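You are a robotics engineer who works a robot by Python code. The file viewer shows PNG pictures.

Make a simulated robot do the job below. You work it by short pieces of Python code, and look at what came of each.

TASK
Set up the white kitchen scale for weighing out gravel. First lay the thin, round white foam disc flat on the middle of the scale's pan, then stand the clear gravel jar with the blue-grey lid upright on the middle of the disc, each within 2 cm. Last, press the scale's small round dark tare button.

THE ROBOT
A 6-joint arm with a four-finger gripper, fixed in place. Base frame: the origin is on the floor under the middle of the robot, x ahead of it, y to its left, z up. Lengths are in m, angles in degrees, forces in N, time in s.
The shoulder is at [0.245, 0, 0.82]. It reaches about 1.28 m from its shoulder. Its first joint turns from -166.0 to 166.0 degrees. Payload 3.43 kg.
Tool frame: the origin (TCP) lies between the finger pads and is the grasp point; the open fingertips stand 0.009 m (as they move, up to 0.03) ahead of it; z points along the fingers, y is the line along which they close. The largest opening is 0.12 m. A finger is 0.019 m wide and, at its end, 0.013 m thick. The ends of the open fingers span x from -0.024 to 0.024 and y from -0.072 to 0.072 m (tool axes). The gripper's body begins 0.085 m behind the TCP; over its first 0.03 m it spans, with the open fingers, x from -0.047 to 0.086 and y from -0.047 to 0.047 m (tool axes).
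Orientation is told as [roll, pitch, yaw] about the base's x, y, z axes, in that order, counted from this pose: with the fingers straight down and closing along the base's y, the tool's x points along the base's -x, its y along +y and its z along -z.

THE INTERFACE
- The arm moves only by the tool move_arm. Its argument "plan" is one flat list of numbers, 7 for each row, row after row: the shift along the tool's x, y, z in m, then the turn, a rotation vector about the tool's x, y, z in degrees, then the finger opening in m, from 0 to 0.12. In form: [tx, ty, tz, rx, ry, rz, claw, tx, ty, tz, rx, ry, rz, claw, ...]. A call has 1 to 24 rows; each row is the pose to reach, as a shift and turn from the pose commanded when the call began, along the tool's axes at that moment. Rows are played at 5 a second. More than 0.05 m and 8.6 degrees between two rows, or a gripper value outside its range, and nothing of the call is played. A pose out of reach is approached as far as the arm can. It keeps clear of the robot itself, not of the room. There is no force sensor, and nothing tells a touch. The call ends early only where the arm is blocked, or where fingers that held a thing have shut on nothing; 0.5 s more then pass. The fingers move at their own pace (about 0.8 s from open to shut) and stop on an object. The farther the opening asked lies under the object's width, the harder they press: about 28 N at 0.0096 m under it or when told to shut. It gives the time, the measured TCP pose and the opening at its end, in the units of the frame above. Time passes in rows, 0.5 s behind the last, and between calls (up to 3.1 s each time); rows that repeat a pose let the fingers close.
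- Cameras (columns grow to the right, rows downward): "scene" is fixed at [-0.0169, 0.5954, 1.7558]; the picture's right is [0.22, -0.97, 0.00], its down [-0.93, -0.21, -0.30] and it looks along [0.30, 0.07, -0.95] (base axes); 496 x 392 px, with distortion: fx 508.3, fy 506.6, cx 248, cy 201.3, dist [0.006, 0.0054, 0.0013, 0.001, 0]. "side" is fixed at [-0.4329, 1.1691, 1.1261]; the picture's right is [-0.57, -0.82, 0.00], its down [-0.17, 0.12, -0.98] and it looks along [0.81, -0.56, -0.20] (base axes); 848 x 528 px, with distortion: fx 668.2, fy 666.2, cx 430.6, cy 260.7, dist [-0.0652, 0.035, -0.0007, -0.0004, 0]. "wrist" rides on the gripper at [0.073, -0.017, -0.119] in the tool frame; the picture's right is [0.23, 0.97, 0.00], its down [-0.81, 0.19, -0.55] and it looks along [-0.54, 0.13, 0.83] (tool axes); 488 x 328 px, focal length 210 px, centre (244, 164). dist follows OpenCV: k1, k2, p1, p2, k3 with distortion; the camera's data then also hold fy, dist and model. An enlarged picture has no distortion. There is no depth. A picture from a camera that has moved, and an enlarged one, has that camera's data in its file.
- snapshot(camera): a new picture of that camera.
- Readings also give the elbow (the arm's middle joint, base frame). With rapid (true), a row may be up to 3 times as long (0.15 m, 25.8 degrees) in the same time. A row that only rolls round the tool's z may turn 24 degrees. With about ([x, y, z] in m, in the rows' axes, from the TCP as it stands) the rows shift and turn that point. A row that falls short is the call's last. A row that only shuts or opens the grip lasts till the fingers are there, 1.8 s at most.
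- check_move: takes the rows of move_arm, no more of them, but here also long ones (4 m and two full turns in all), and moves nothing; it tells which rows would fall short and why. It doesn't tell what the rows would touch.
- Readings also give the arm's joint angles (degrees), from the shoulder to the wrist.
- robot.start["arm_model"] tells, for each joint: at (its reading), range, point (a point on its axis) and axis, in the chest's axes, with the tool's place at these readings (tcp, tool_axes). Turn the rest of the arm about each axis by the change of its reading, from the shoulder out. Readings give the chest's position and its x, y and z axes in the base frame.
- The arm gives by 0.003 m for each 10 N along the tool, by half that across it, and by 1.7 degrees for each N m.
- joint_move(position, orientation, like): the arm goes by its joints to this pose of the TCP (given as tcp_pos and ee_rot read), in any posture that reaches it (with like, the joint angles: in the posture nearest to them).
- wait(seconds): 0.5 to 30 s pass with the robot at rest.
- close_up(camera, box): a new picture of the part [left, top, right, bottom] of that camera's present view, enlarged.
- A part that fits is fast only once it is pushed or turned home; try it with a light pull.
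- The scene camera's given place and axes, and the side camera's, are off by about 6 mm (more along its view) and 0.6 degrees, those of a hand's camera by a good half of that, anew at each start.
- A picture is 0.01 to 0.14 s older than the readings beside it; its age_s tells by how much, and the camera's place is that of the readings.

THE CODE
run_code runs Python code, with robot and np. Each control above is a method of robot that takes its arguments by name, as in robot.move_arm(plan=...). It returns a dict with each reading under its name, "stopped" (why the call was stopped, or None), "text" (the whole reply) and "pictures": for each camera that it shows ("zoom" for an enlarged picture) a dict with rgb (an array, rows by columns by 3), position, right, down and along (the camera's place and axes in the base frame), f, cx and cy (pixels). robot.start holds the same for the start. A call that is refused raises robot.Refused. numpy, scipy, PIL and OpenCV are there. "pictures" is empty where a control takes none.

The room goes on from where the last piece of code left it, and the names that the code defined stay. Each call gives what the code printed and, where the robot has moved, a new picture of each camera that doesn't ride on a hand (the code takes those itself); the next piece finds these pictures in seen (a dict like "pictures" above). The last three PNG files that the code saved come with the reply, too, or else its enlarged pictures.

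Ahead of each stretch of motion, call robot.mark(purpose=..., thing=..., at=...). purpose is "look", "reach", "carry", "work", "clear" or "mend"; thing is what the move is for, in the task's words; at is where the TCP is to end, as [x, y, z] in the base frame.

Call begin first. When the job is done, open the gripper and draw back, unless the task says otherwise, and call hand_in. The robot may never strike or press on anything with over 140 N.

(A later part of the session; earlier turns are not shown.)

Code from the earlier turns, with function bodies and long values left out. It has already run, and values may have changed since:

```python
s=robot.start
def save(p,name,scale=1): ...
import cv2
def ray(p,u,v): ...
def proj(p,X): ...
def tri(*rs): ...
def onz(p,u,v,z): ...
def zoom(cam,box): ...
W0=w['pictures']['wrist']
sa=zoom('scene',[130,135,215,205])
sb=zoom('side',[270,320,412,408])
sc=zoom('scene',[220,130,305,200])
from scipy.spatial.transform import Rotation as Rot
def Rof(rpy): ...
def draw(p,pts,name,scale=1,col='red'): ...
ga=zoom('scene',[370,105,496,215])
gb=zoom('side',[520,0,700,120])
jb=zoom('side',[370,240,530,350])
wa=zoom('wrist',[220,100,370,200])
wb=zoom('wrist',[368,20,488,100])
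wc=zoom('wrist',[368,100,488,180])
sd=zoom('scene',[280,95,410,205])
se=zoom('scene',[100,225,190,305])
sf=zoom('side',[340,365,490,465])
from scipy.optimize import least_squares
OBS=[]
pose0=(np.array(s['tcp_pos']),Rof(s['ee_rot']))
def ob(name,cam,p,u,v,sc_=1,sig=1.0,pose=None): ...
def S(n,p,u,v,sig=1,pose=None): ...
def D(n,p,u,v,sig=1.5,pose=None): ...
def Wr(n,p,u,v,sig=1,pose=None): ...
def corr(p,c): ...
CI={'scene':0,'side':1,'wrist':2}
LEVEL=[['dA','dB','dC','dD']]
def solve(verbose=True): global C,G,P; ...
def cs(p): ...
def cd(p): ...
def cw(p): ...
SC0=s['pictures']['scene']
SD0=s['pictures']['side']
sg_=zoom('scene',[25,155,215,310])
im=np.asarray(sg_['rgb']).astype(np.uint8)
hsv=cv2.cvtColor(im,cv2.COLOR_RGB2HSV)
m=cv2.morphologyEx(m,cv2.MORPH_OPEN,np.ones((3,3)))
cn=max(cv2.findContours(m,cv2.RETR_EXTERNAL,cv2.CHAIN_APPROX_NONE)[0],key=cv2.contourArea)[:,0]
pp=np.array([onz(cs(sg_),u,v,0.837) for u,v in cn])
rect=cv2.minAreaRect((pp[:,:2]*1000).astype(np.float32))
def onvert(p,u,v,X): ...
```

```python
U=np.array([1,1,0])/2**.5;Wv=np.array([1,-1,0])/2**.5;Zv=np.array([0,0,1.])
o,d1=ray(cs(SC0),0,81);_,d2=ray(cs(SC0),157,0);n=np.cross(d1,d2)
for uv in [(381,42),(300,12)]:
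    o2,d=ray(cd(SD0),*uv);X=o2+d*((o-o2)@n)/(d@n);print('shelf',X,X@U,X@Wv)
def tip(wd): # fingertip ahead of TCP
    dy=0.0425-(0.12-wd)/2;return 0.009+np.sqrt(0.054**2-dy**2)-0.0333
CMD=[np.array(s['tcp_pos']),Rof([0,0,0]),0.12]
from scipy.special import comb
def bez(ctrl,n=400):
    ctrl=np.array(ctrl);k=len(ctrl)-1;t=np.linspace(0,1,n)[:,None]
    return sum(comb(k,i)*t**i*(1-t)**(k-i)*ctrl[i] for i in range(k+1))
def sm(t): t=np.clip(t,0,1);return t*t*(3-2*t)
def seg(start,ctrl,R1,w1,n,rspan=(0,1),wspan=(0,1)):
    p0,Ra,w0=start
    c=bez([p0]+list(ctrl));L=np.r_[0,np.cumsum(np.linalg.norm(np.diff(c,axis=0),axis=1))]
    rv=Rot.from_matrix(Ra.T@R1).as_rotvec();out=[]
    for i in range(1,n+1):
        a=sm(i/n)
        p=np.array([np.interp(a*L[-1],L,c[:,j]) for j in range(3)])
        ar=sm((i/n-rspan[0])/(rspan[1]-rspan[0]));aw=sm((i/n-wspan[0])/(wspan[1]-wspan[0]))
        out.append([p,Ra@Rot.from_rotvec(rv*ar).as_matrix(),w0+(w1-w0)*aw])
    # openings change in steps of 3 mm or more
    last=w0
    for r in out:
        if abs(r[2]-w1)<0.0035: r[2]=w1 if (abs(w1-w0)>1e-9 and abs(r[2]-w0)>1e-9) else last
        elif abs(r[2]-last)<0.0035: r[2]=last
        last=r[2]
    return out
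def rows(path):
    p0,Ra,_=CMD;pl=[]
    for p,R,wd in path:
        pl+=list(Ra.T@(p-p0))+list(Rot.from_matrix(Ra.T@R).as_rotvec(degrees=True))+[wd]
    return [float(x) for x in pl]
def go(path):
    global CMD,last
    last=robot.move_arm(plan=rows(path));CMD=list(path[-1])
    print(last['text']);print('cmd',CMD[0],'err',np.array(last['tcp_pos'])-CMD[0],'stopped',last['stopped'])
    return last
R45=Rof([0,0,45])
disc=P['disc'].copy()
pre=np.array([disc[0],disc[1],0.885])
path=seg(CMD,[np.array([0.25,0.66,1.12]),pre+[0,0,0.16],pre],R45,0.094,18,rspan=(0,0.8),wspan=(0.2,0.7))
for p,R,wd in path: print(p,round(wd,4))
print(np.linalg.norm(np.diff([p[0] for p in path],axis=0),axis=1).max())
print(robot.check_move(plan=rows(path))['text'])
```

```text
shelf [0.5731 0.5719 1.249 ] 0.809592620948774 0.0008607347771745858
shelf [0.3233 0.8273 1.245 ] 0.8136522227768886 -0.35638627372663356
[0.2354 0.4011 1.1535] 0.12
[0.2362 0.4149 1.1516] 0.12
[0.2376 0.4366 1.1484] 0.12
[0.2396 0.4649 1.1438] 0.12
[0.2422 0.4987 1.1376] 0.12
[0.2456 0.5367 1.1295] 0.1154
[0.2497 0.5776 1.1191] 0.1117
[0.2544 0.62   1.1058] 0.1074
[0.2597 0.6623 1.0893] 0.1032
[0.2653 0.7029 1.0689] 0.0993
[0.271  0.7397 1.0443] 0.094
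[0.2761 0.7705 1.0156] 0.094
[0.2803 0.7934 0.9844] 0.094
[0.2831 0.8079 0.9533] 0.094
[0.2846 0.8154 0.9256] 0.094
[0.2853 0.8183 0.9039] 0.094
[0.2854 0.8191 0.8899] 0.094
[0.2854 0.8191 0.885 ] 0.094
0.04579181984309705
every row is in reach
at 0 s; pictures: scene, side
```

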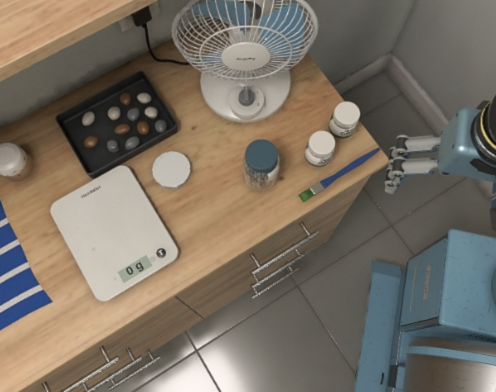

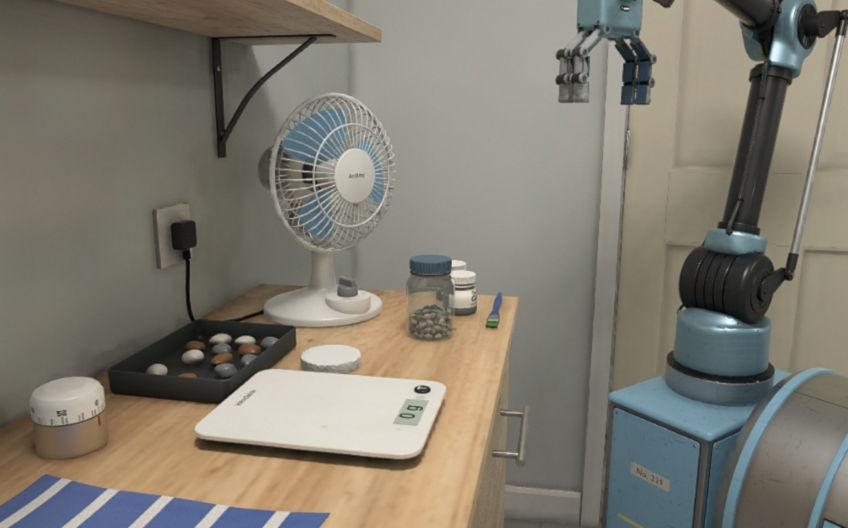

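```python
def hand_pts(p,R,wd):
    L=[]
    t=tip(wd)
    for sx in(-1,0,1):
        for sy in(-1,1):
            for y,z in[(wd/2,t),(wd/2+.013,t),(wd/2+.021,t-.031),(wd/2+.022,t-.065),(.047,-.085),(.047,-.15),(0,-.085),(0.024,-.085)]:
                L.append([sx*(0.025 if z>-.08 else .047),sy*y,z])
    for y in(-.047,0,.02): L+= [[.086,y,-.105],[.11,y,-.14]]
    return p+np.array(L)@R.T
def cyl(X,c,r,top):
    dr=np.maximum(np.linalg.norm(X[:,:2]-np.array(c)[:2],axis=1)-r,0);dz=np.maximum(X[:,2]-top,0);return np.hypot(dr,dz).min()
def clear(path,jar,jt):
    for p,R,wd in path:
        X=hand_pts(p,R,wd);wc_=p-R[:,2]*.243
        fan=np.linalg.norm(np.vstack([X,wc_])-[0.53,0.725,1.04],axis=1).min()-0.135
        print(p,'w %.3f jar %.3f paint %.3f wrist-shelf %.3f fan %.3f'%(wd,cyl(X,jar,.034,jt),cyl(X,P['grey'],.028,.883),np.hypot(max(.812-wc_@U,0),max(1.245-wc_[2],wc_[2]-1.267,0)),fan))
    print('max step',np.linalg.norm(np.diff([CMD[0]]+[p[0] for p in path],axis=0),axis=1).max())
pre=np.array([disc[0],disc[1],0.878])
path=seg(CMD,[np.array([0.18,0.58,1.04]),np.array([0.18,0.72,0.92]),pre+[-0.02,-0.02,0.03],pre],R45,0.094,19,rspan=(0,0.75),wspan=(0.1,0.6))
clear(path,P['lid'],.931)
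print(robot.check_move(plan=rows(path))['text'])
```

```text
[0.2341 0.3997 1.1519] w 0.120 jar 0.259 paint 0.284 wrist-shelf 0.386 fan 0.250
[0.2312 0.4096 1.1457] w 0.120 jar 0.250 paint 0.278 wrist-shelf 0.379 fan 0.245
[0.2268 0.4253 1.1358] w 0.120 jar 0.235 paint 0.270 wrist-shelf 0.368 fan 0.238
[0.2215 0.4458 1.1225] w 0.120 jar 0.216 paint 0.260 wrist-shelf 0.354 fan 0.231
[0.2157 0.4705 1.1063] w 0.114 jar 0.193 paint 0.246 wrist-shelf 0.337 fan 0.224
[0.2101 0.4986 1.0875] w 0.110 jar 0.170 paint 0.231 wrist-shelf 0.317 fan 0.218
[0.2053 0.5294 1.0666] w 0.106 jar 0.148 paint 0.203 wrist-shelf 0.296 fan 0.211
[0.2019 0.5621 1.0443] w 0.102 jar 0.127 paint 0.177 wrist-shelf 0.273 fan 0.197
[0.2005 0.5962 1.0211] w 0.102 jar 0.102 paint 0.155 wrist-shelf 0.249 fan 0.174
[0.2017 0.6307 0.9979] w 0.094 jar 0.064 paint 0.142 wrist-shelf 0.223 fan 0.151
[0.2059 0.665  0.9754] w 0.094 jar 0.031 paint 0.140 wrist-shelf 0.198 fan 0.132
[0.2133 0.698  0.9545] w 0.094 jar 0.015 paint 0.148 wrist-shelf 0.174 fan 0.117
[0.2239 0.7287 0.9358] w 0.094 jar 0.026 paint 0.158 wrist-shelf 0.153 fan 0.105
[0.2369 0.7561 0.9199] w 0.094 jar 0.031 paint 0.164 wrist-shelf 0.137 fan 0.096
[0.2512 0.7792 0.9069] w 0.094 jar 0.040 paint 0.172 wrist-shelf 0.127 fan 0.085
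[0.2649 0.7972 0.8963] w 0.094 jar 0.052 paint 0.179 wrist-shelf 0.122 fan 0.076
[0.2762 0.8098 0.8877] w 0.094 jar 0.062 paint 0.186 wrist-shelf 0.123 fan 0.071
[0.2832 0.8169 0.8809] w 0.094 jar 0.069 paint 0.190 wrist-shelf 0.126 fan 0.068
[0.2854 0.8191 0.878 ] w 0.094 jar 0.071 paint 0.191 wrist-shelf 0.128 fan 0.067
max step 0.04164658380235564
every row is in reach
at 0 s; pictures: scene, side
```

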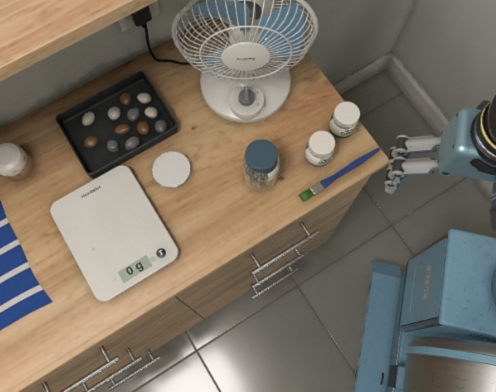

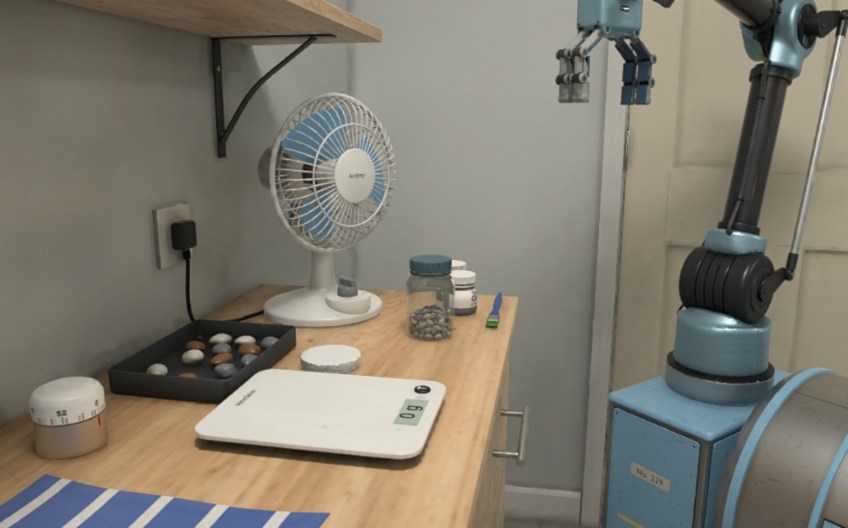

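```python
path=seg(CMD,[np.array([0.17,0.58,1.05]),np.array([0.135,0.74,0.93]),pre+[-0.025,-0.015,0.028],pre],R45,0.094,18,rspan=(0,0.75),wspan=(0.1,0.6))
clear(path,P['lid'],.931)
assert min(cyl(hand_pts(*r),P['lid'],.034,.931) for r in path)>0.03
robot.mark(purpose='reach',thing='white foam disc',at=[float(disc[0]),float(disc[1]),0.849])
go(path)
pose1=(np.array(last['tcp_pos']),Rof(last['ee_rot']))
W1=robot.snapshot(camera='wrist')['pictures']['wrist']
d1=zoom('side',[240,270,430,390])
circ=lambda c,r,z:[[c[0]+r*np.cos(a),c[1]+r*np.sin(a),z] for a in np.linspace(0,2*np.pi,24,endpoint=False)]
def tips(pose,wd): return [pose[0]+pose[1]@np.array([a*0.0235,b*(wd/2+.0007),tip(wd)]) for a in(-1,1) for b in(-1,1)]
pts=circ(disc,.0373,.8338)+tips(pose1,last['width'])
draw(cw(W1),pts+[P['Tf'],P['dA'],P['lid']],'a.png',2);draw(cd(d1),pts,'b.png')
```

```text
[0.2337 0.4002 1.1518] w 0.120 jar 0.259 paint 0.284 wrist-shelf 0.386 fan 0.250
[0.2297 0.4117 1.1452] w 0.120 jar 0.248 paint 0.278 wrist-shelf 0.378 fan 0.245
[0.2236 0.4296 1.1348] w 0.120 jar 0.233 paint 0.270 wrist-shelf 0.367 fan 0.238
[0.2159 0.4531 1.1209] w 0.116 jar 0.212 paint 0.259 wrist-shelf 0.352 fan 0.232
[0.2075 0.4812 1.1039] w 0.112 jar 0.190 paint 0.248 wrist-shelf 0.335 fan 0.227
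[0.1989 0.5131 1.0842] w 0.108 jar 0.168 paint 0.228 wrist-shelf 0.314 fan 0.224
[0.1913 0.5479 1.0624] w 0.104 jar 0.149 paint 0.202 wrist-shelf 0.292 fan 0.216
[0.1855 0.5847 1.0389] w 0.100 jar 0.129 paint 0.179 wrist-shelf 0.268 fan 0.198
[0.1826 0.6225 1.0146] w 0.094 jar 0.091 paint 0.165 wrist-shelf 0.243 fan 0.176
[0.1839 0.6604 0.9901] w 0.094 jar 0.058 paint 0.161 wrist-shelf 0.215 fan 0.157
[0.1901 0.6969 0.9664] w 0.094 jar 0.039 paint 0.166 wrist-shelf 0.188 fan 0.141
[0.2017 0.7306 0.9446] w 0.094 jar 0.044 paint 0.176 wrist-shelf 0.163 fan 0.127
[0.2181 0.7597 0.9257] w 0.094 jar 0.047 paint 0.180 wrist-shelf 0.143 fan 0.115
[0.2373 0.7829 0.9101] w 0.094 jar 0.051 paint 0.183 wrist-shelf 0.129 fan 0.099
[0.2563 0.7999 0.8978] w 0.094 jar 0.057 paint 0.186 wrist-shelf 0.123 fan 0.086
[0.2721 0.8111 0.8883] w 0.094 jar 0.064 paint 0.188 wrist-shelf 0.123 fan 0.075
[0.2822 0.8172 0.8811] w 0.094 jar 0.069 paint 0.190 wrist-shelf 0.126 fan 0.069
[0.2854 0.8191 0.878 ] w 0.094 jar 0.071 paint 0.191 wrist-shelf 0.128 fan 0.067
max step 0.045119570845812106
time_s: 4.7
tcp_pos: [0.2839, 0.8192, 0.8812]
ee_rot: [0.0, -0.1, 44.9]
width: 0.0943
joint angles: [-88.4, 35.4, 0.0, 102.8, -0.9, 89.9, 43.4]
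elbow: [0.2539, 0.2869, 1.2275]
joints allow a turn about the tool's z of: [130.0, -210.0]
chest position: [0.255, -0.0008, 0.8166]
chest axes: [[0.9999, -0.0001, -0.0132], [0.0001, 1.0, -0.0001], [0.0132, 0.0001, 0.9999]]
cmd [0.2854 0.8191 0.878 ] err [-0.0015  0.0001  0.0032] stopped None
at 5 s; pictures: scene, side, a.png, b.png
```

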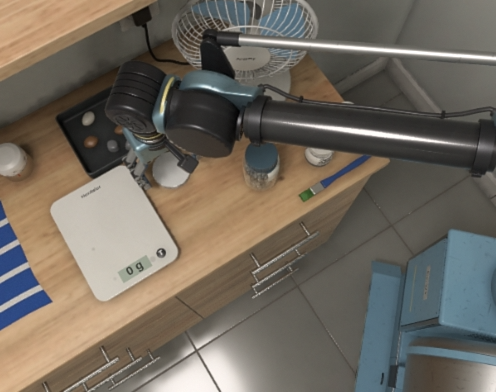

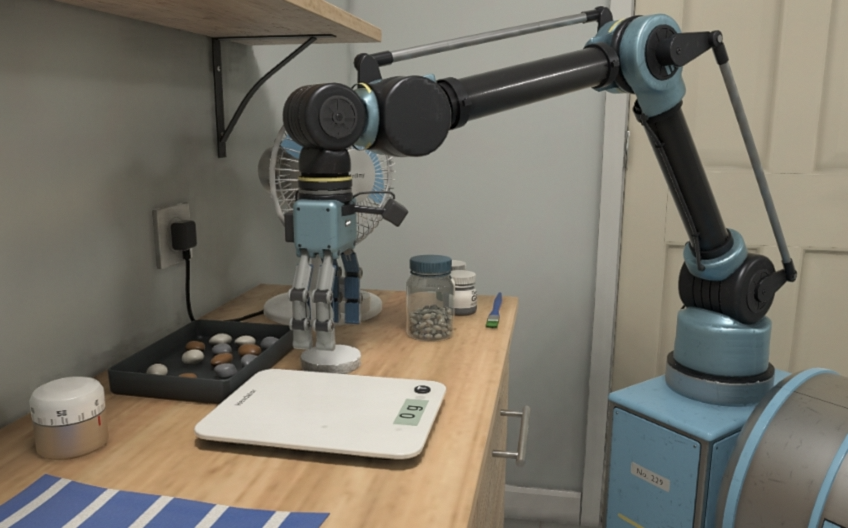

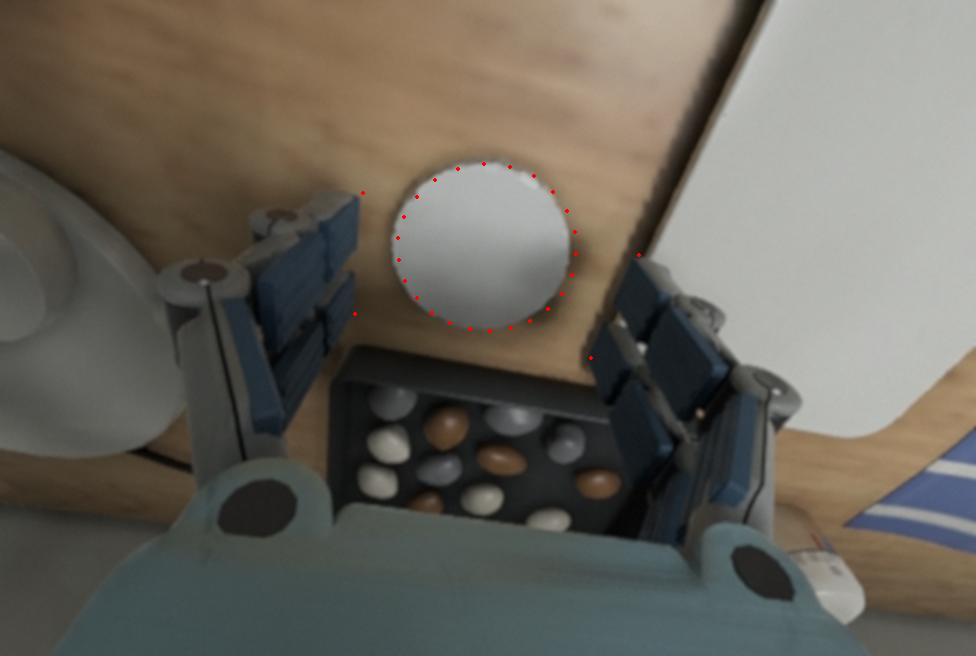

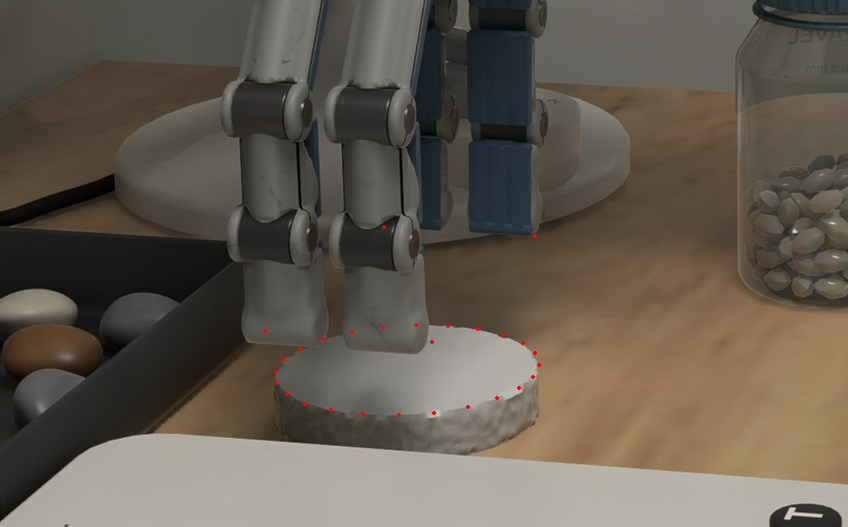

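```python
w1=zoom('wrist',[150,65,330,185]);save(w1,'a.png',2)
print('link top',tri(ray(cs(seen['scene']),210,37),ray(cd(seen['side']),366,57)))
X=tri(ray(cs(seen['scene']),210,37),ray(cd(seen['side']),366,57))[0];print(X@U,X-pose1[0])
X=tri(ray(cw(W1),360/2,196/2),ray(cd(d1),531,233))
print('tip',X,pose1[1].T@(X[0]-pose1[0]))
print('cam in tool',pose1[1].T@(W1['position']-pose1[0]),pose0[1].T@(W0['position']-pose0[0]))
```

```text
link top (array([0.3498, 0.7266, 1.2011]), [0.0009, 0.0009])
0.7611172836758496 [ 0.0659 -0.0926  0.3199]
tip (array([0.3023, 0.7692, 0.861 ]), [0.0, 0.0]) [ 0.0223 -0.0484  0.0202]
cam in tool [ 0.0722 -0.0177 -0.1191] [ 0.0737 -0.0164 -0.1201]
at 5 s; pictures: a.png
```

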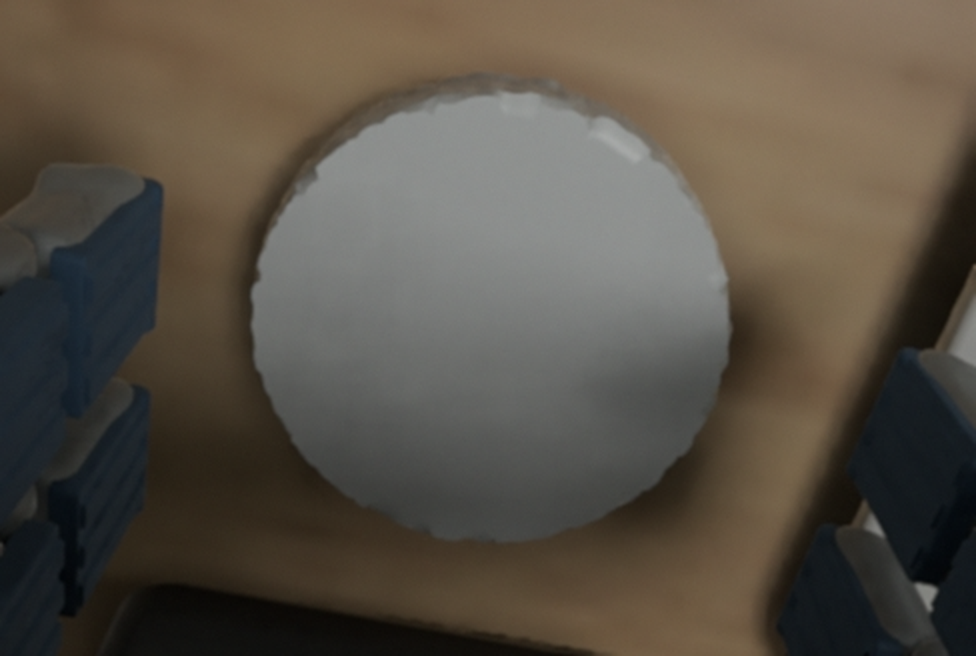

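```python
def fitc(pp):
    pp=np.array(pp)[:,:2];A=np.c_[2*pp,np.ones(len(pp))];x=np.linalg.lstsq(A,(pp**2).sum(1),rcond=None)[0];return x[:2],np.sqrt(x[2]+x[:2]@x[:2])
edge=[(252,320),(731,320),(497,542),(500,92),(330,158),(672,175),(665,478),(322,480)]
for z in(.832,.8338,.836): print(z,fitc([onz(cw(w1),u/2,v/2,z) for u,v in edge]))
print(pose1[0], 'tcp from cam',W1['position']-pose1[1]@np.array([0.073,-0.017,-0.119]), W0['position']-pose0[1]@np.array([0.073,-0.017,-0.119]))
tp=[onz(cw(w1),u/2,v/2,0.861) for u,v in[(160,183),(149,391),(905,351),(823,529)]];print(np.array(tp),np.mean(tp,0))
```

```text
0.832 (array([0.2877, 0.8185]), np.float64(0.03738300538189984))
0.8338 (array([0.2873, 0.8179]), np.float64(0.03697554456775082))
0.836 (array([0.2867, 0.817 ]), np.float64(0.03647753690600979))
[0.2839 0.8192 0.8812] tcp from cam [0.285  0.8192 0.8813] [0.2344 0.3968 1.1552]
[[0.3026 0.7691 0.861 ]
 [0.3223 0.7891 0.861 ]
 [0.2355 0.8368 0.861 ]
 [0.2555 0.8567 0.861 ]] [0.279  0.8129 0.861 ]
at 5 s; pictures: none, as the robot has not moved
```

```python
g=CMD[0]+[0.0016,-0.0017,0];g[2]=0.846
robot.mark(purpose='reach',thing='white foam disc',at=[float(x) for x in g])
path=seg(CMD,[g],R45,0.094,4)+[[g,R45,0.069]]
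go(path)
pose2=(np.array(last['tcp_pos']),Rof(last['ee_rot']))
w2=zoom('wrist',[150,75,330,195]);d2=zoom('side',[240,280,430,400])
save(w2,'a.png',2);save(d2,'b.png')
```

```text
time_s: 6.3
tcp_pos: [0.285, 0.8189, 0.8491]
ee_rot: [0.0, -0.1, 44.9]
width: 0.0727
joint angles: [-88.3, 36.3, 0.0, 106.6, -0.8, 89.9, 43.3]
elbow: [0.253, 0.296, 1.2203]
joints allow a turn about the tool's z of: [130.0, -210.0]
chest position: [0.255, -0.0008, 0.8166]
chest axes: [[0.9999, -0.0001, -0.0132], [0.0001, 1.0, -0.0001], [0.0132, 0.0001, 0.9999]]
cmd [0.287  0.8174 0.846 ] err [-0.002   0.0015  0.0031] stopped None
at 6 s; pictures: scene, side, a.png, b.png
```

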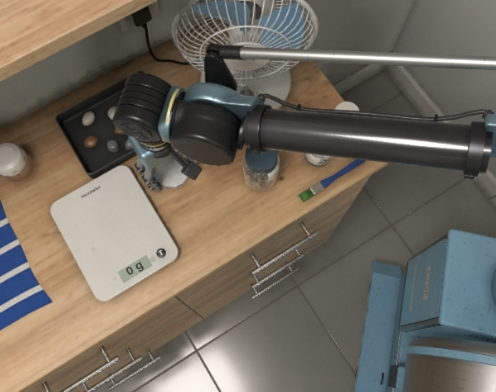

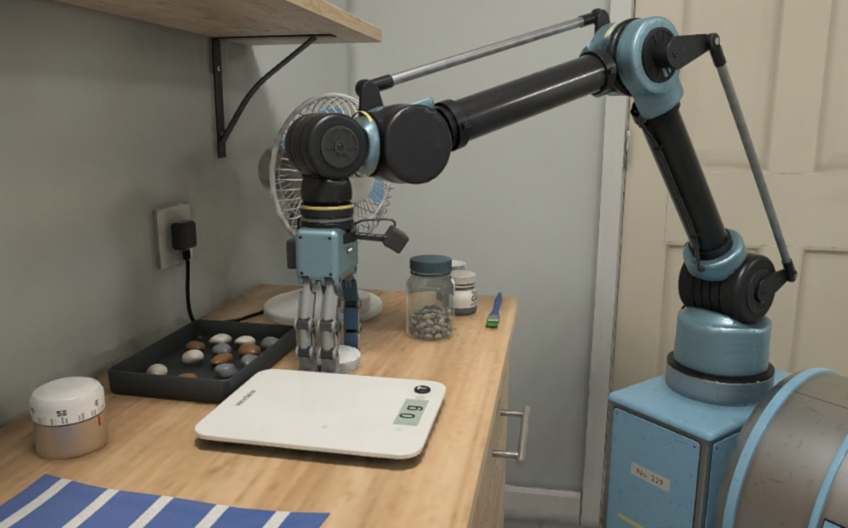

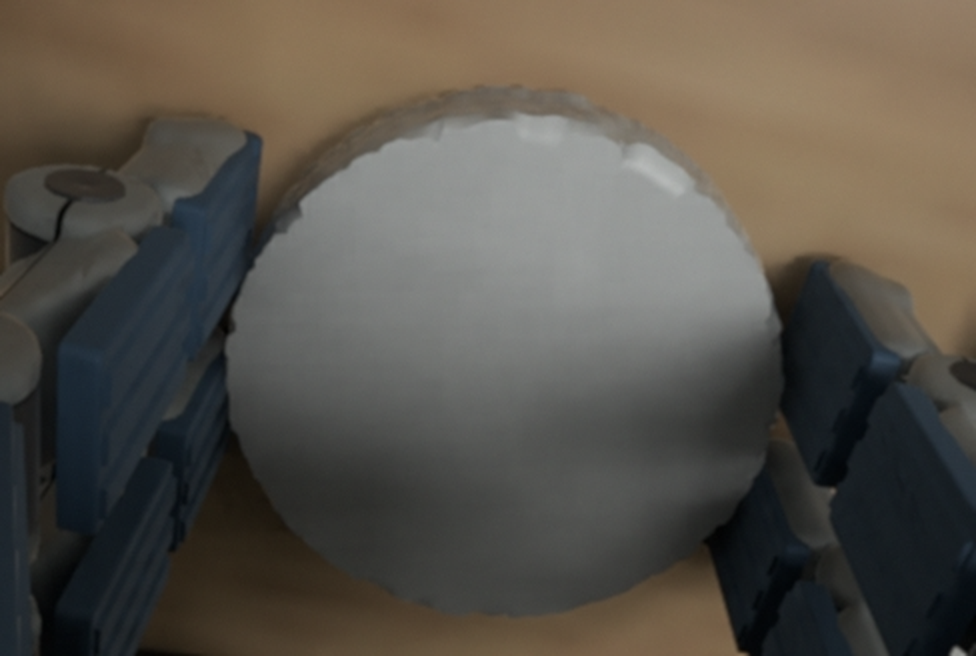

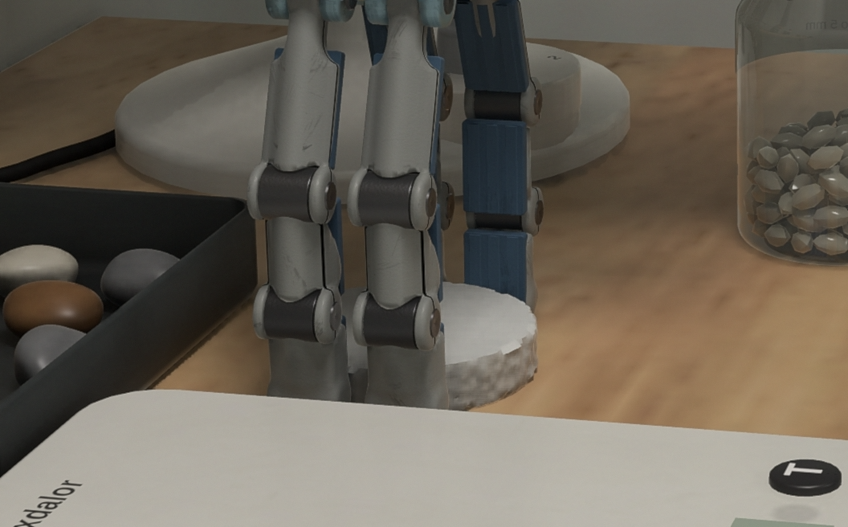

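```python
panC=np.array([0.1421,0.8923,0.8375])
tgt=panC+0.006*U
off=np.array([0.0014,-0.0015,0])
pl=np.array([tgt[0],tgt[1],g[2]+0.0178])+off
robot.mark(purpose='carry',thing='white foam disc',at=[float(x) for x in pl])
path=seg(CMD,[g+[0,0,0.04],g+[0,0,0.06],pl+[0,0,0.045],pl+[0,0,0.025],pl],R45,0.069,13)
for r in path: print(r[0],round((r[0]-g)@Wv,3),round(r[0][2]-g[2],3))
go(path)
w3=zoom('wrist',[150,75,330,195]);d3=zoom('side',[180,310,460,480]);s3=zoom('scene',[25,155,215,310])
save(w3,'a.png',2);save(d3,'b.png');save(s3,'c.png',2)
```

```text
[0.287  0.8174 0.8495] -0.0 0.003
[0.2866 0.8177 0.8591] -0.0 0.013
[0.2826 0.8199 0.873 ] -0.005 0.027
[0.2704 0.8267 0.8852] -0.018 0.039
[0.2528 0.8365 0.8927] -0.038 0.047
[0.2329 0.8476 0.8966] -0.06 0.051
[0.2121 0.8592 0.898 ] -0.082 0.052
[0.1919 0.8704 0.8971] -0.105 0.051
[0.1733 0.8808 0.8937] -0.125 0.048
[0.1581 0.8893 0.8872] -0.142 0.041
[0.1493 0.8942 0.8767] -0.152 0.031
[0.1478 0.895  0.8673] -0.153 0.021
[0.1477 0.895  0.8638] -0.153 0.018
time_s: 9.2
tcp_pos: [0.1459, 0.8962, 0.8675]
ee_rot: [0.1, -0.1, 44.9]
width: 0.0727
joint angles: [-97.3, 46.7, 0.0, 96.3, -0.8, 90.0, 52.3]
elbow: [0.1982, 0.3583, 1.1622]
joints allow a turn about the tool's z of: [120.0, -220.0]
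chest position: [0.255, -0.0008, 0.8166]
chest axes: [[0.9999, -0.0001, -0.0132], [0.0001, 1.0, -0.0001], [0.0132, 0.0001, 0.9999]]
cmd [0.1477 0.895  0.8638] err [-0.0018  0.0012  0.0037] stopped None
at 9 s; pictures: scene, side, a.png, b.png, c.png
```

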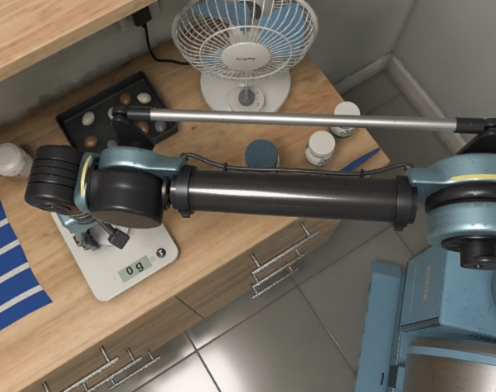

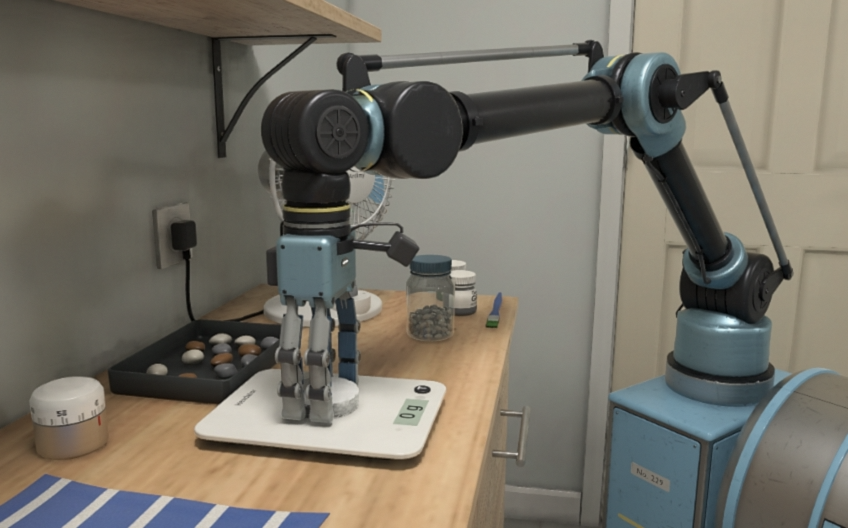

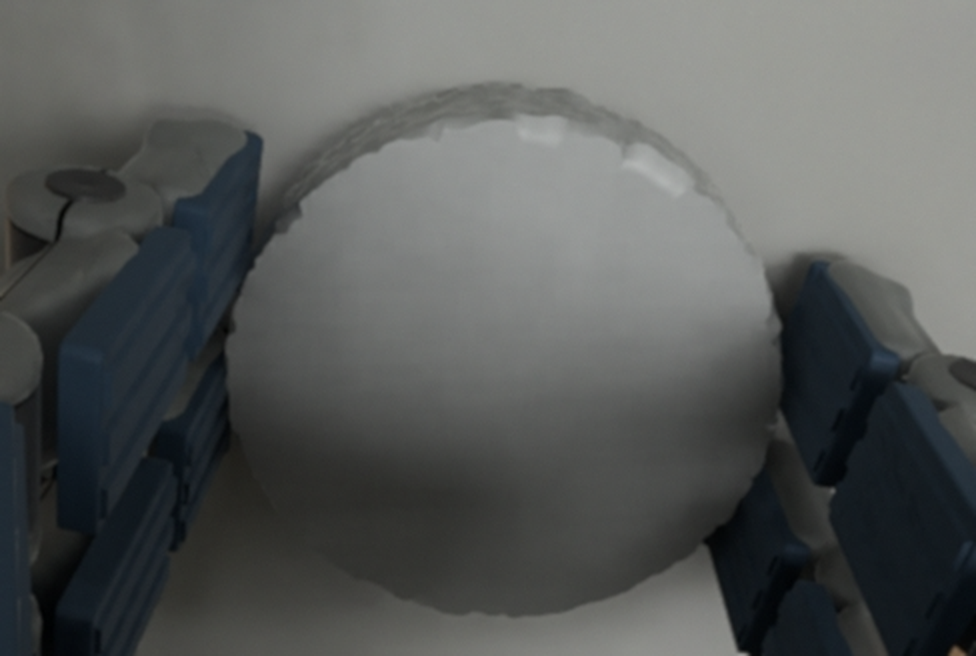

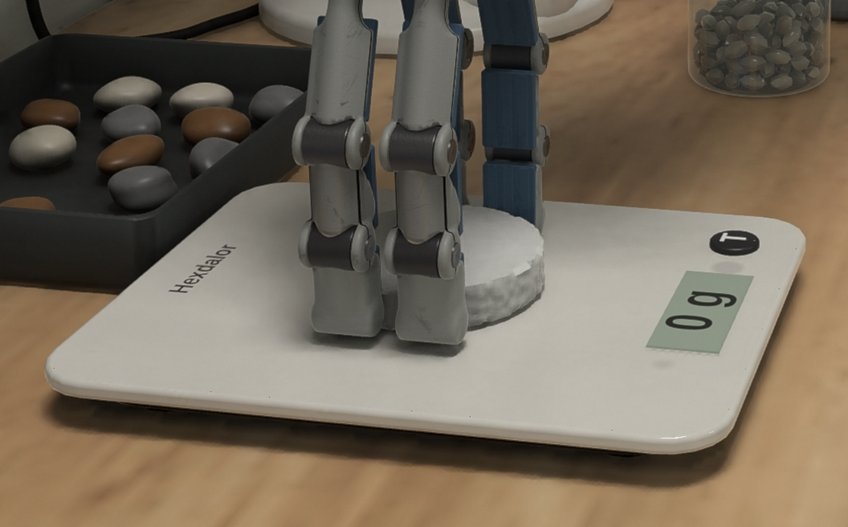

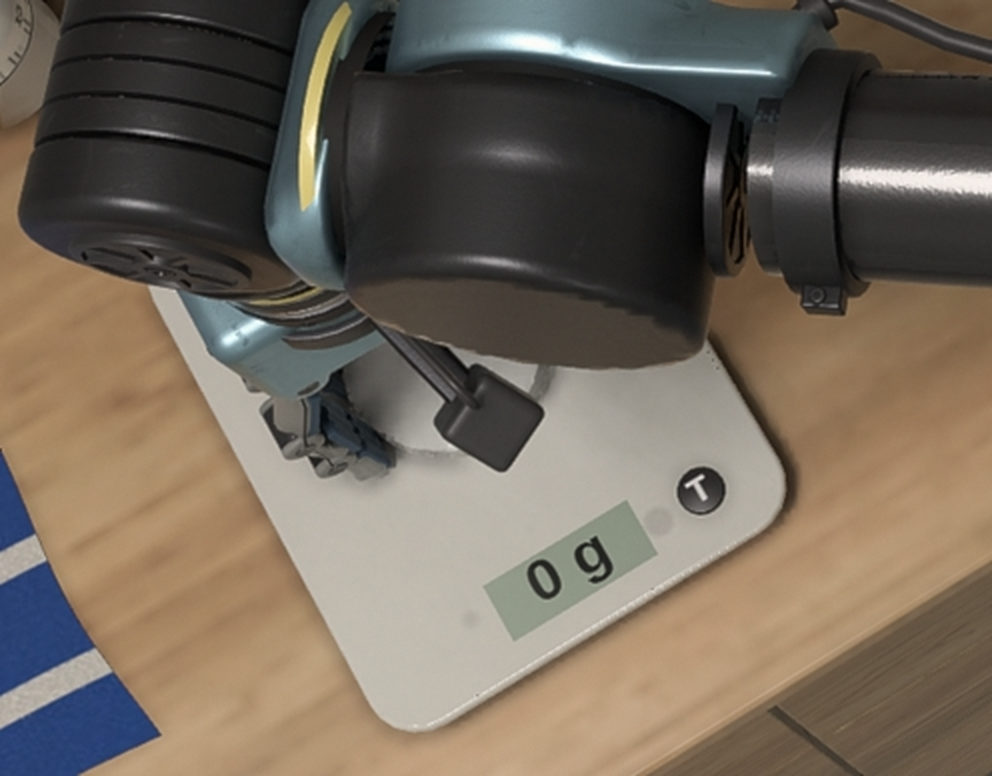

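```python
rel=pl+[0,0,-0.001]
jg=np.array([P['lid'][0]+0.0015,P['lid'][1]-0.0013,0.888])
st=[rel,R45,0.094]
up=jg.copy();up[2]=1.03
path=seg(st,[rel+[0,0,0.055],rel+[0,-0.03,0.07],np.array([0.17,0.75,1.02]),up+[0,0,0.0],up+[0.003,-0.003,-0.03],up+[0,0,-0.06],jg],R45,0.094,19)
clear(path,P['lid'],.931)
dense=seg(st,[rel+[0,0,0.055],rel+[0,-0.03,0.07],np.array([0.17,0.75,1.02]),up+[0,0,0.0],up+[0.003,-0.003,-0.03],up+[0,0,-0.06],jg],R45,0.094,200)
print(min(min(cyl(hand_pts(r[0]+[-.0015,.0013,.003],r[1],r[2]),P['lid'],.0295,.931),cyl(hand_pts(r[0]+[-.0015,.0013,.003],r[1],r[2]),P['lid'],.034,.90)) for r in dense))
```

```text
[0.1477 0.895  0.8664] w 0.094 jar 0.193 paint 0.322 wrist-shelf 0.155 fan 0.224
[0.1478 0.894  0.8767] w 0.094 jar 0.192 paint 0.321 wrist-shelf 0.146 fan 0.223
[0.1484 0.8893 0.8921] w 0.094 jar 0.188 paint 0.317 wrist-shelf 0.135 fan 0.220
[0.1509 0.8778 0.9098] w 0.094 jar 0.178 paint 0.308 wrist-shelf 0.125 fan 0.211
[0.1567 0.8599 0.9273] w 0.094 jar 0.161 paint 0.294 wrist-shelf 0.119 fan 0.196
[0.166  0.8378 0.9439] w 0.094 jar 0.140 paint 0.275 wrist-shelf 0.118 fan 0.178
[0.1788 0.8128 0.9592] w 0.094 jar 0.118 paint 0.252 wrist-shelf 0.119 fan 0.158
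[0.1947 0.7861 0.9728] w 0.094 jar 0.093 paint 0.226 wrist-shelf 0.122 fan 0.136
[0.2134 0.7587 0.9843] w 0.094 jar 0.066 paint 0.199 wrist-shelf 0.126 fan 0.115
[0.2343 0.7314 0.9931] w 0.094 jar 0.047 paint 0.173 wrist-shelf 0.129 fan 0.096
[0.2567 0.7049 0.9982] w 0.094 jar 0.046 paint 0.148 wrist-shelf 0.132 fan 0.077
[0.2799 0.6802 0.9979] w 0.094 jar 0.046 paint 0.123 wrist-shelf 0.133 fan 0.059
[0.3016 0.6593 0.988 ] w 0.094 jar 0.036 paint 0.098 wrist-shelf 0.133 fan 0.043
[0.3143 0.6483 0.9648] w 0.094 jar 0.017 paint 0.069 wrist-shelf 0.136 fan 0.033
[0.3171 0.6461 0.9395] w 0.094 jar 0.011 paint 0.046 wrist-shelf 0.145 fan 0.032
[0.3174 0.646  0.9181] w 0.094 jar 0.011 paint 0.032 wrist-shelf 0.155 fan 0.034
[0.3173 0.6461 0.9019] w 0.094 jar 0.011 paint 0.029 wrist-shelf 0.165 fan 0.032
[0.3173 0.6461 0.8916] w 0.094 jar 0.011 paint 0.028 wrist-shelf 0.171 fan 0.031
[0.3173 0.6461 0.888 ] w 0.094 jar 0.011 paint 0.026 wrist-shelf 0.173 fan 0.031
max step 0.03550248692482684
0.012844429496671757
at 9 s; pictures: none, as the robot has not moved
```

```python
robot.mark(purpose='clear',thing='white foam disc',at=[float(x) for x in rel])
go([[rel,R45,0.094]])
assert last['width']>0.085
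robot.mark(purpose='reach',thing='clear gravel jar',at=[float(x) for x in jg])
go(path)
W4=robot.snapshot(camera='wrist')['pictures']['wrist'];d4=zoom('side',[340,210,540,350]);s4=zoom('scene',[25,155,215,310])
save(W4,'a.png',2);save(d4,'b.png');draw(cs(s4),circ(tgt,.0373,.8515)+[panC+[0,0,.014]],'c.png',2)
```

```text
time_s: 9.9
tcp_pos: [0.1455, 0.8956, 0.8674]
ee_rot: [0.1, 0.0, 44.9]
width: 0.0943
joint angles: [-97.2, 46.8, 0.0, 96.4, -0.7, 90.0, 52.3]
elbow: [0.2, 0.3599, 1.1597]
joints allow a turn about the tool's z of: [120.0, -220.0]
chest position: [0.255, -0.0008, 0.8166]
chest axes: [[0.9999, -0.0001, -0.0132], [0.0001, 1.0, -0.0001], [0.0132, 0.0001, 0.9999]]
cmd [0.1477 0.895  0.8628] err [-0.0022  0.0006  0.0046] stopped None
time_s: 14.1
tcp_pos: [0.3153, 0.6474, 0.8903]
ee_rot: [0.1, -0.1, 44.9]
width: 0.0943
joint angles: [-85.1, 16.1, 0.0, 111.3, -0.7, 89.8, 40.1]
elbow: [0.2585, 0.1364, 1.2991]
joints allow a turn about the tool's z of: [130.0, -210.0]
chest position: [0.255, -0.0008, 0.8166]
chest axes: [[0.9999, -0.0001, -0.0132], [0.0001, 1.0, -0.0001], [0.0132, 0.0001, 0.9999]]
cmd [0.3173 0.6461 0.888 ] err [-0.002   0.0013  0.0023] stopped None
at 14 s; pictures: scene, side, a.png, b.png, c.png
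```

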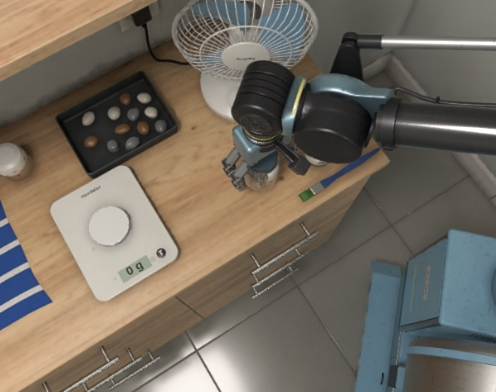

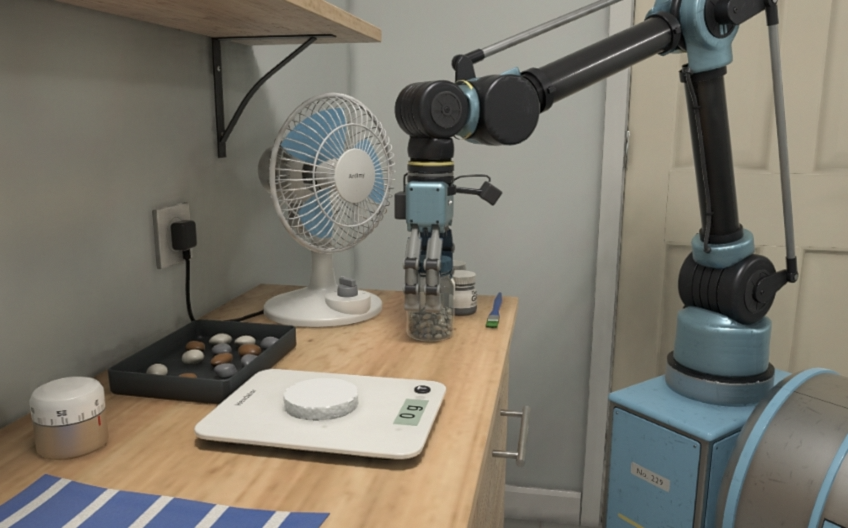

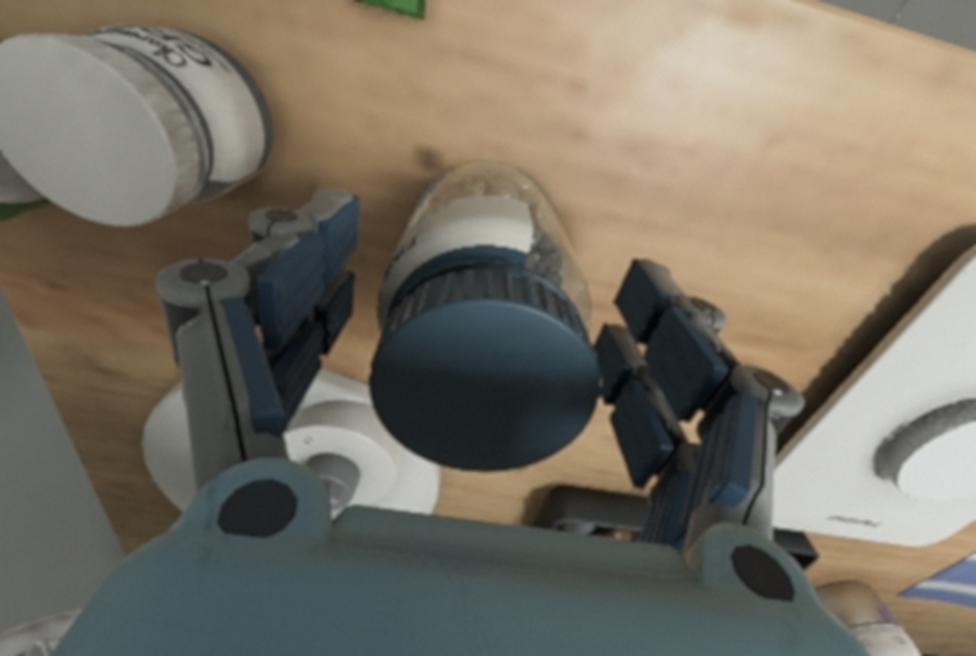

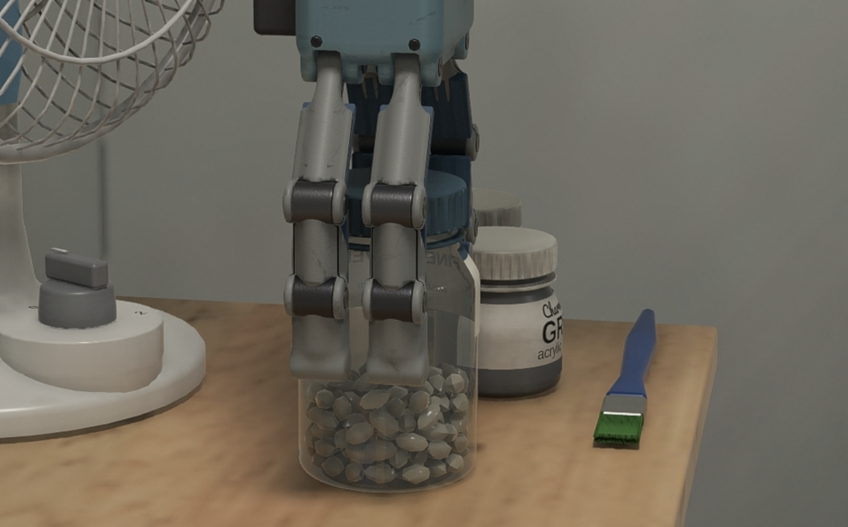

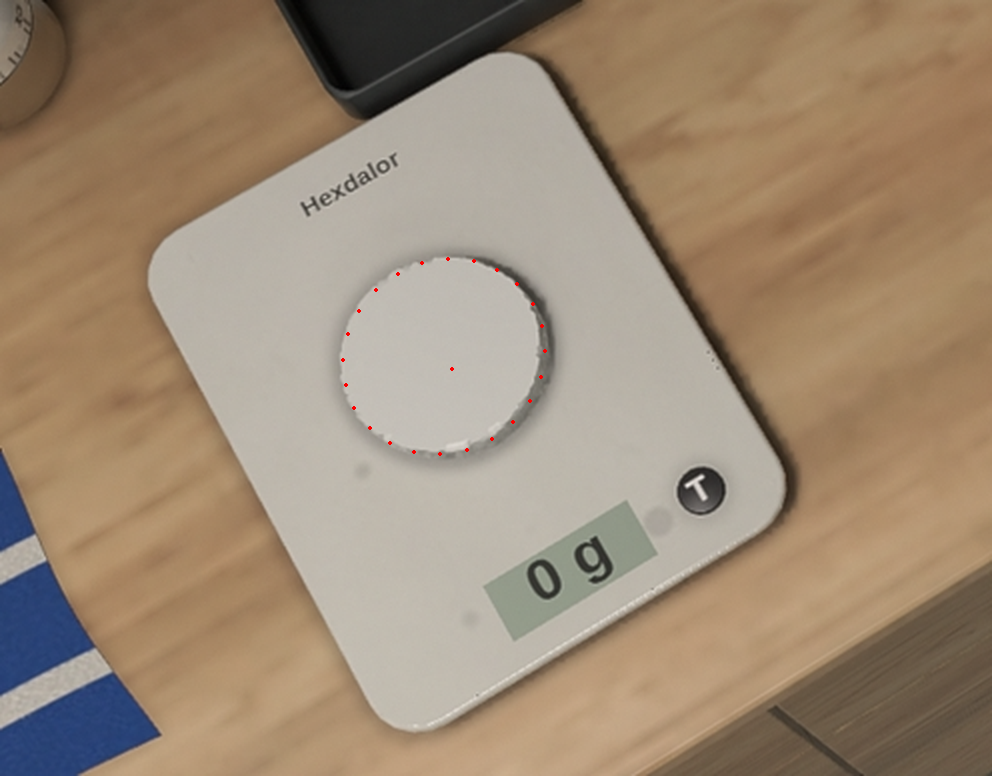

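```python
e=[(371,385),(600,382),(487,469),(487,298)]
print('lid',fitc([onz(cw(W4),u/2,v/2,.930) for u,v in e]),last['tcp_pos'])
dc=fitc([onz(cs(s4),u/2,v/2,.8515) for u,v in [(340,360),(540,350),(445,257),(438,452)]]);print('disc',dc,dc[0]-panC[:2])
go([[jg,R45,0.057]])
W5=robot.snapshot(camera='wrist')['pictures']['wrist'];d5=zoom('side',[340,210,540,350]);dd=zoom('side',[250,350,392,438])
save(W5,'a.png',2);save(d5,'b.png');draw(cd(dd),circ(dc[0],.0373,.8515)+circ(dc[0],.0373,.8375),'c.png')
```

```text
lid (array([0.3164, 0.646 ]), np.float64(0.028340238596046362)) [0.3153, 0.6474, 0.8903]
disc (array([0.1467, 0.898 ]), np.float64(0.0371628631987245)) [0.0046 0.0057]
time_s: 15.4
tcp_pos: [0.3156, 0.6471, 0.8898]
ee_rot: [0.2, 0.0, 45.0]
width: 0.0649
joint angles: [-85.1, 16.0, 0.0, 111.4, -0.6, 89.8, 40.1]
elbow: [0.2585, 0.1364, 1.2991]
joints allow a turn about the tool's z of: [130.0, -210.0]
chest position: [0.255, -0.0008, 0.8166]
chest axes: [[0.9999, 0.0, -0.0132], [0.0, 1.0, -0.0001], [0.0132, 0.0001, 0.9999]]
cmd [0.3173 0.6461 0.888 ] err [-0.0017  0.001   0.0018] stopped None
at 15 s; pictures: scene, side, a.png, b.png, c.png
```

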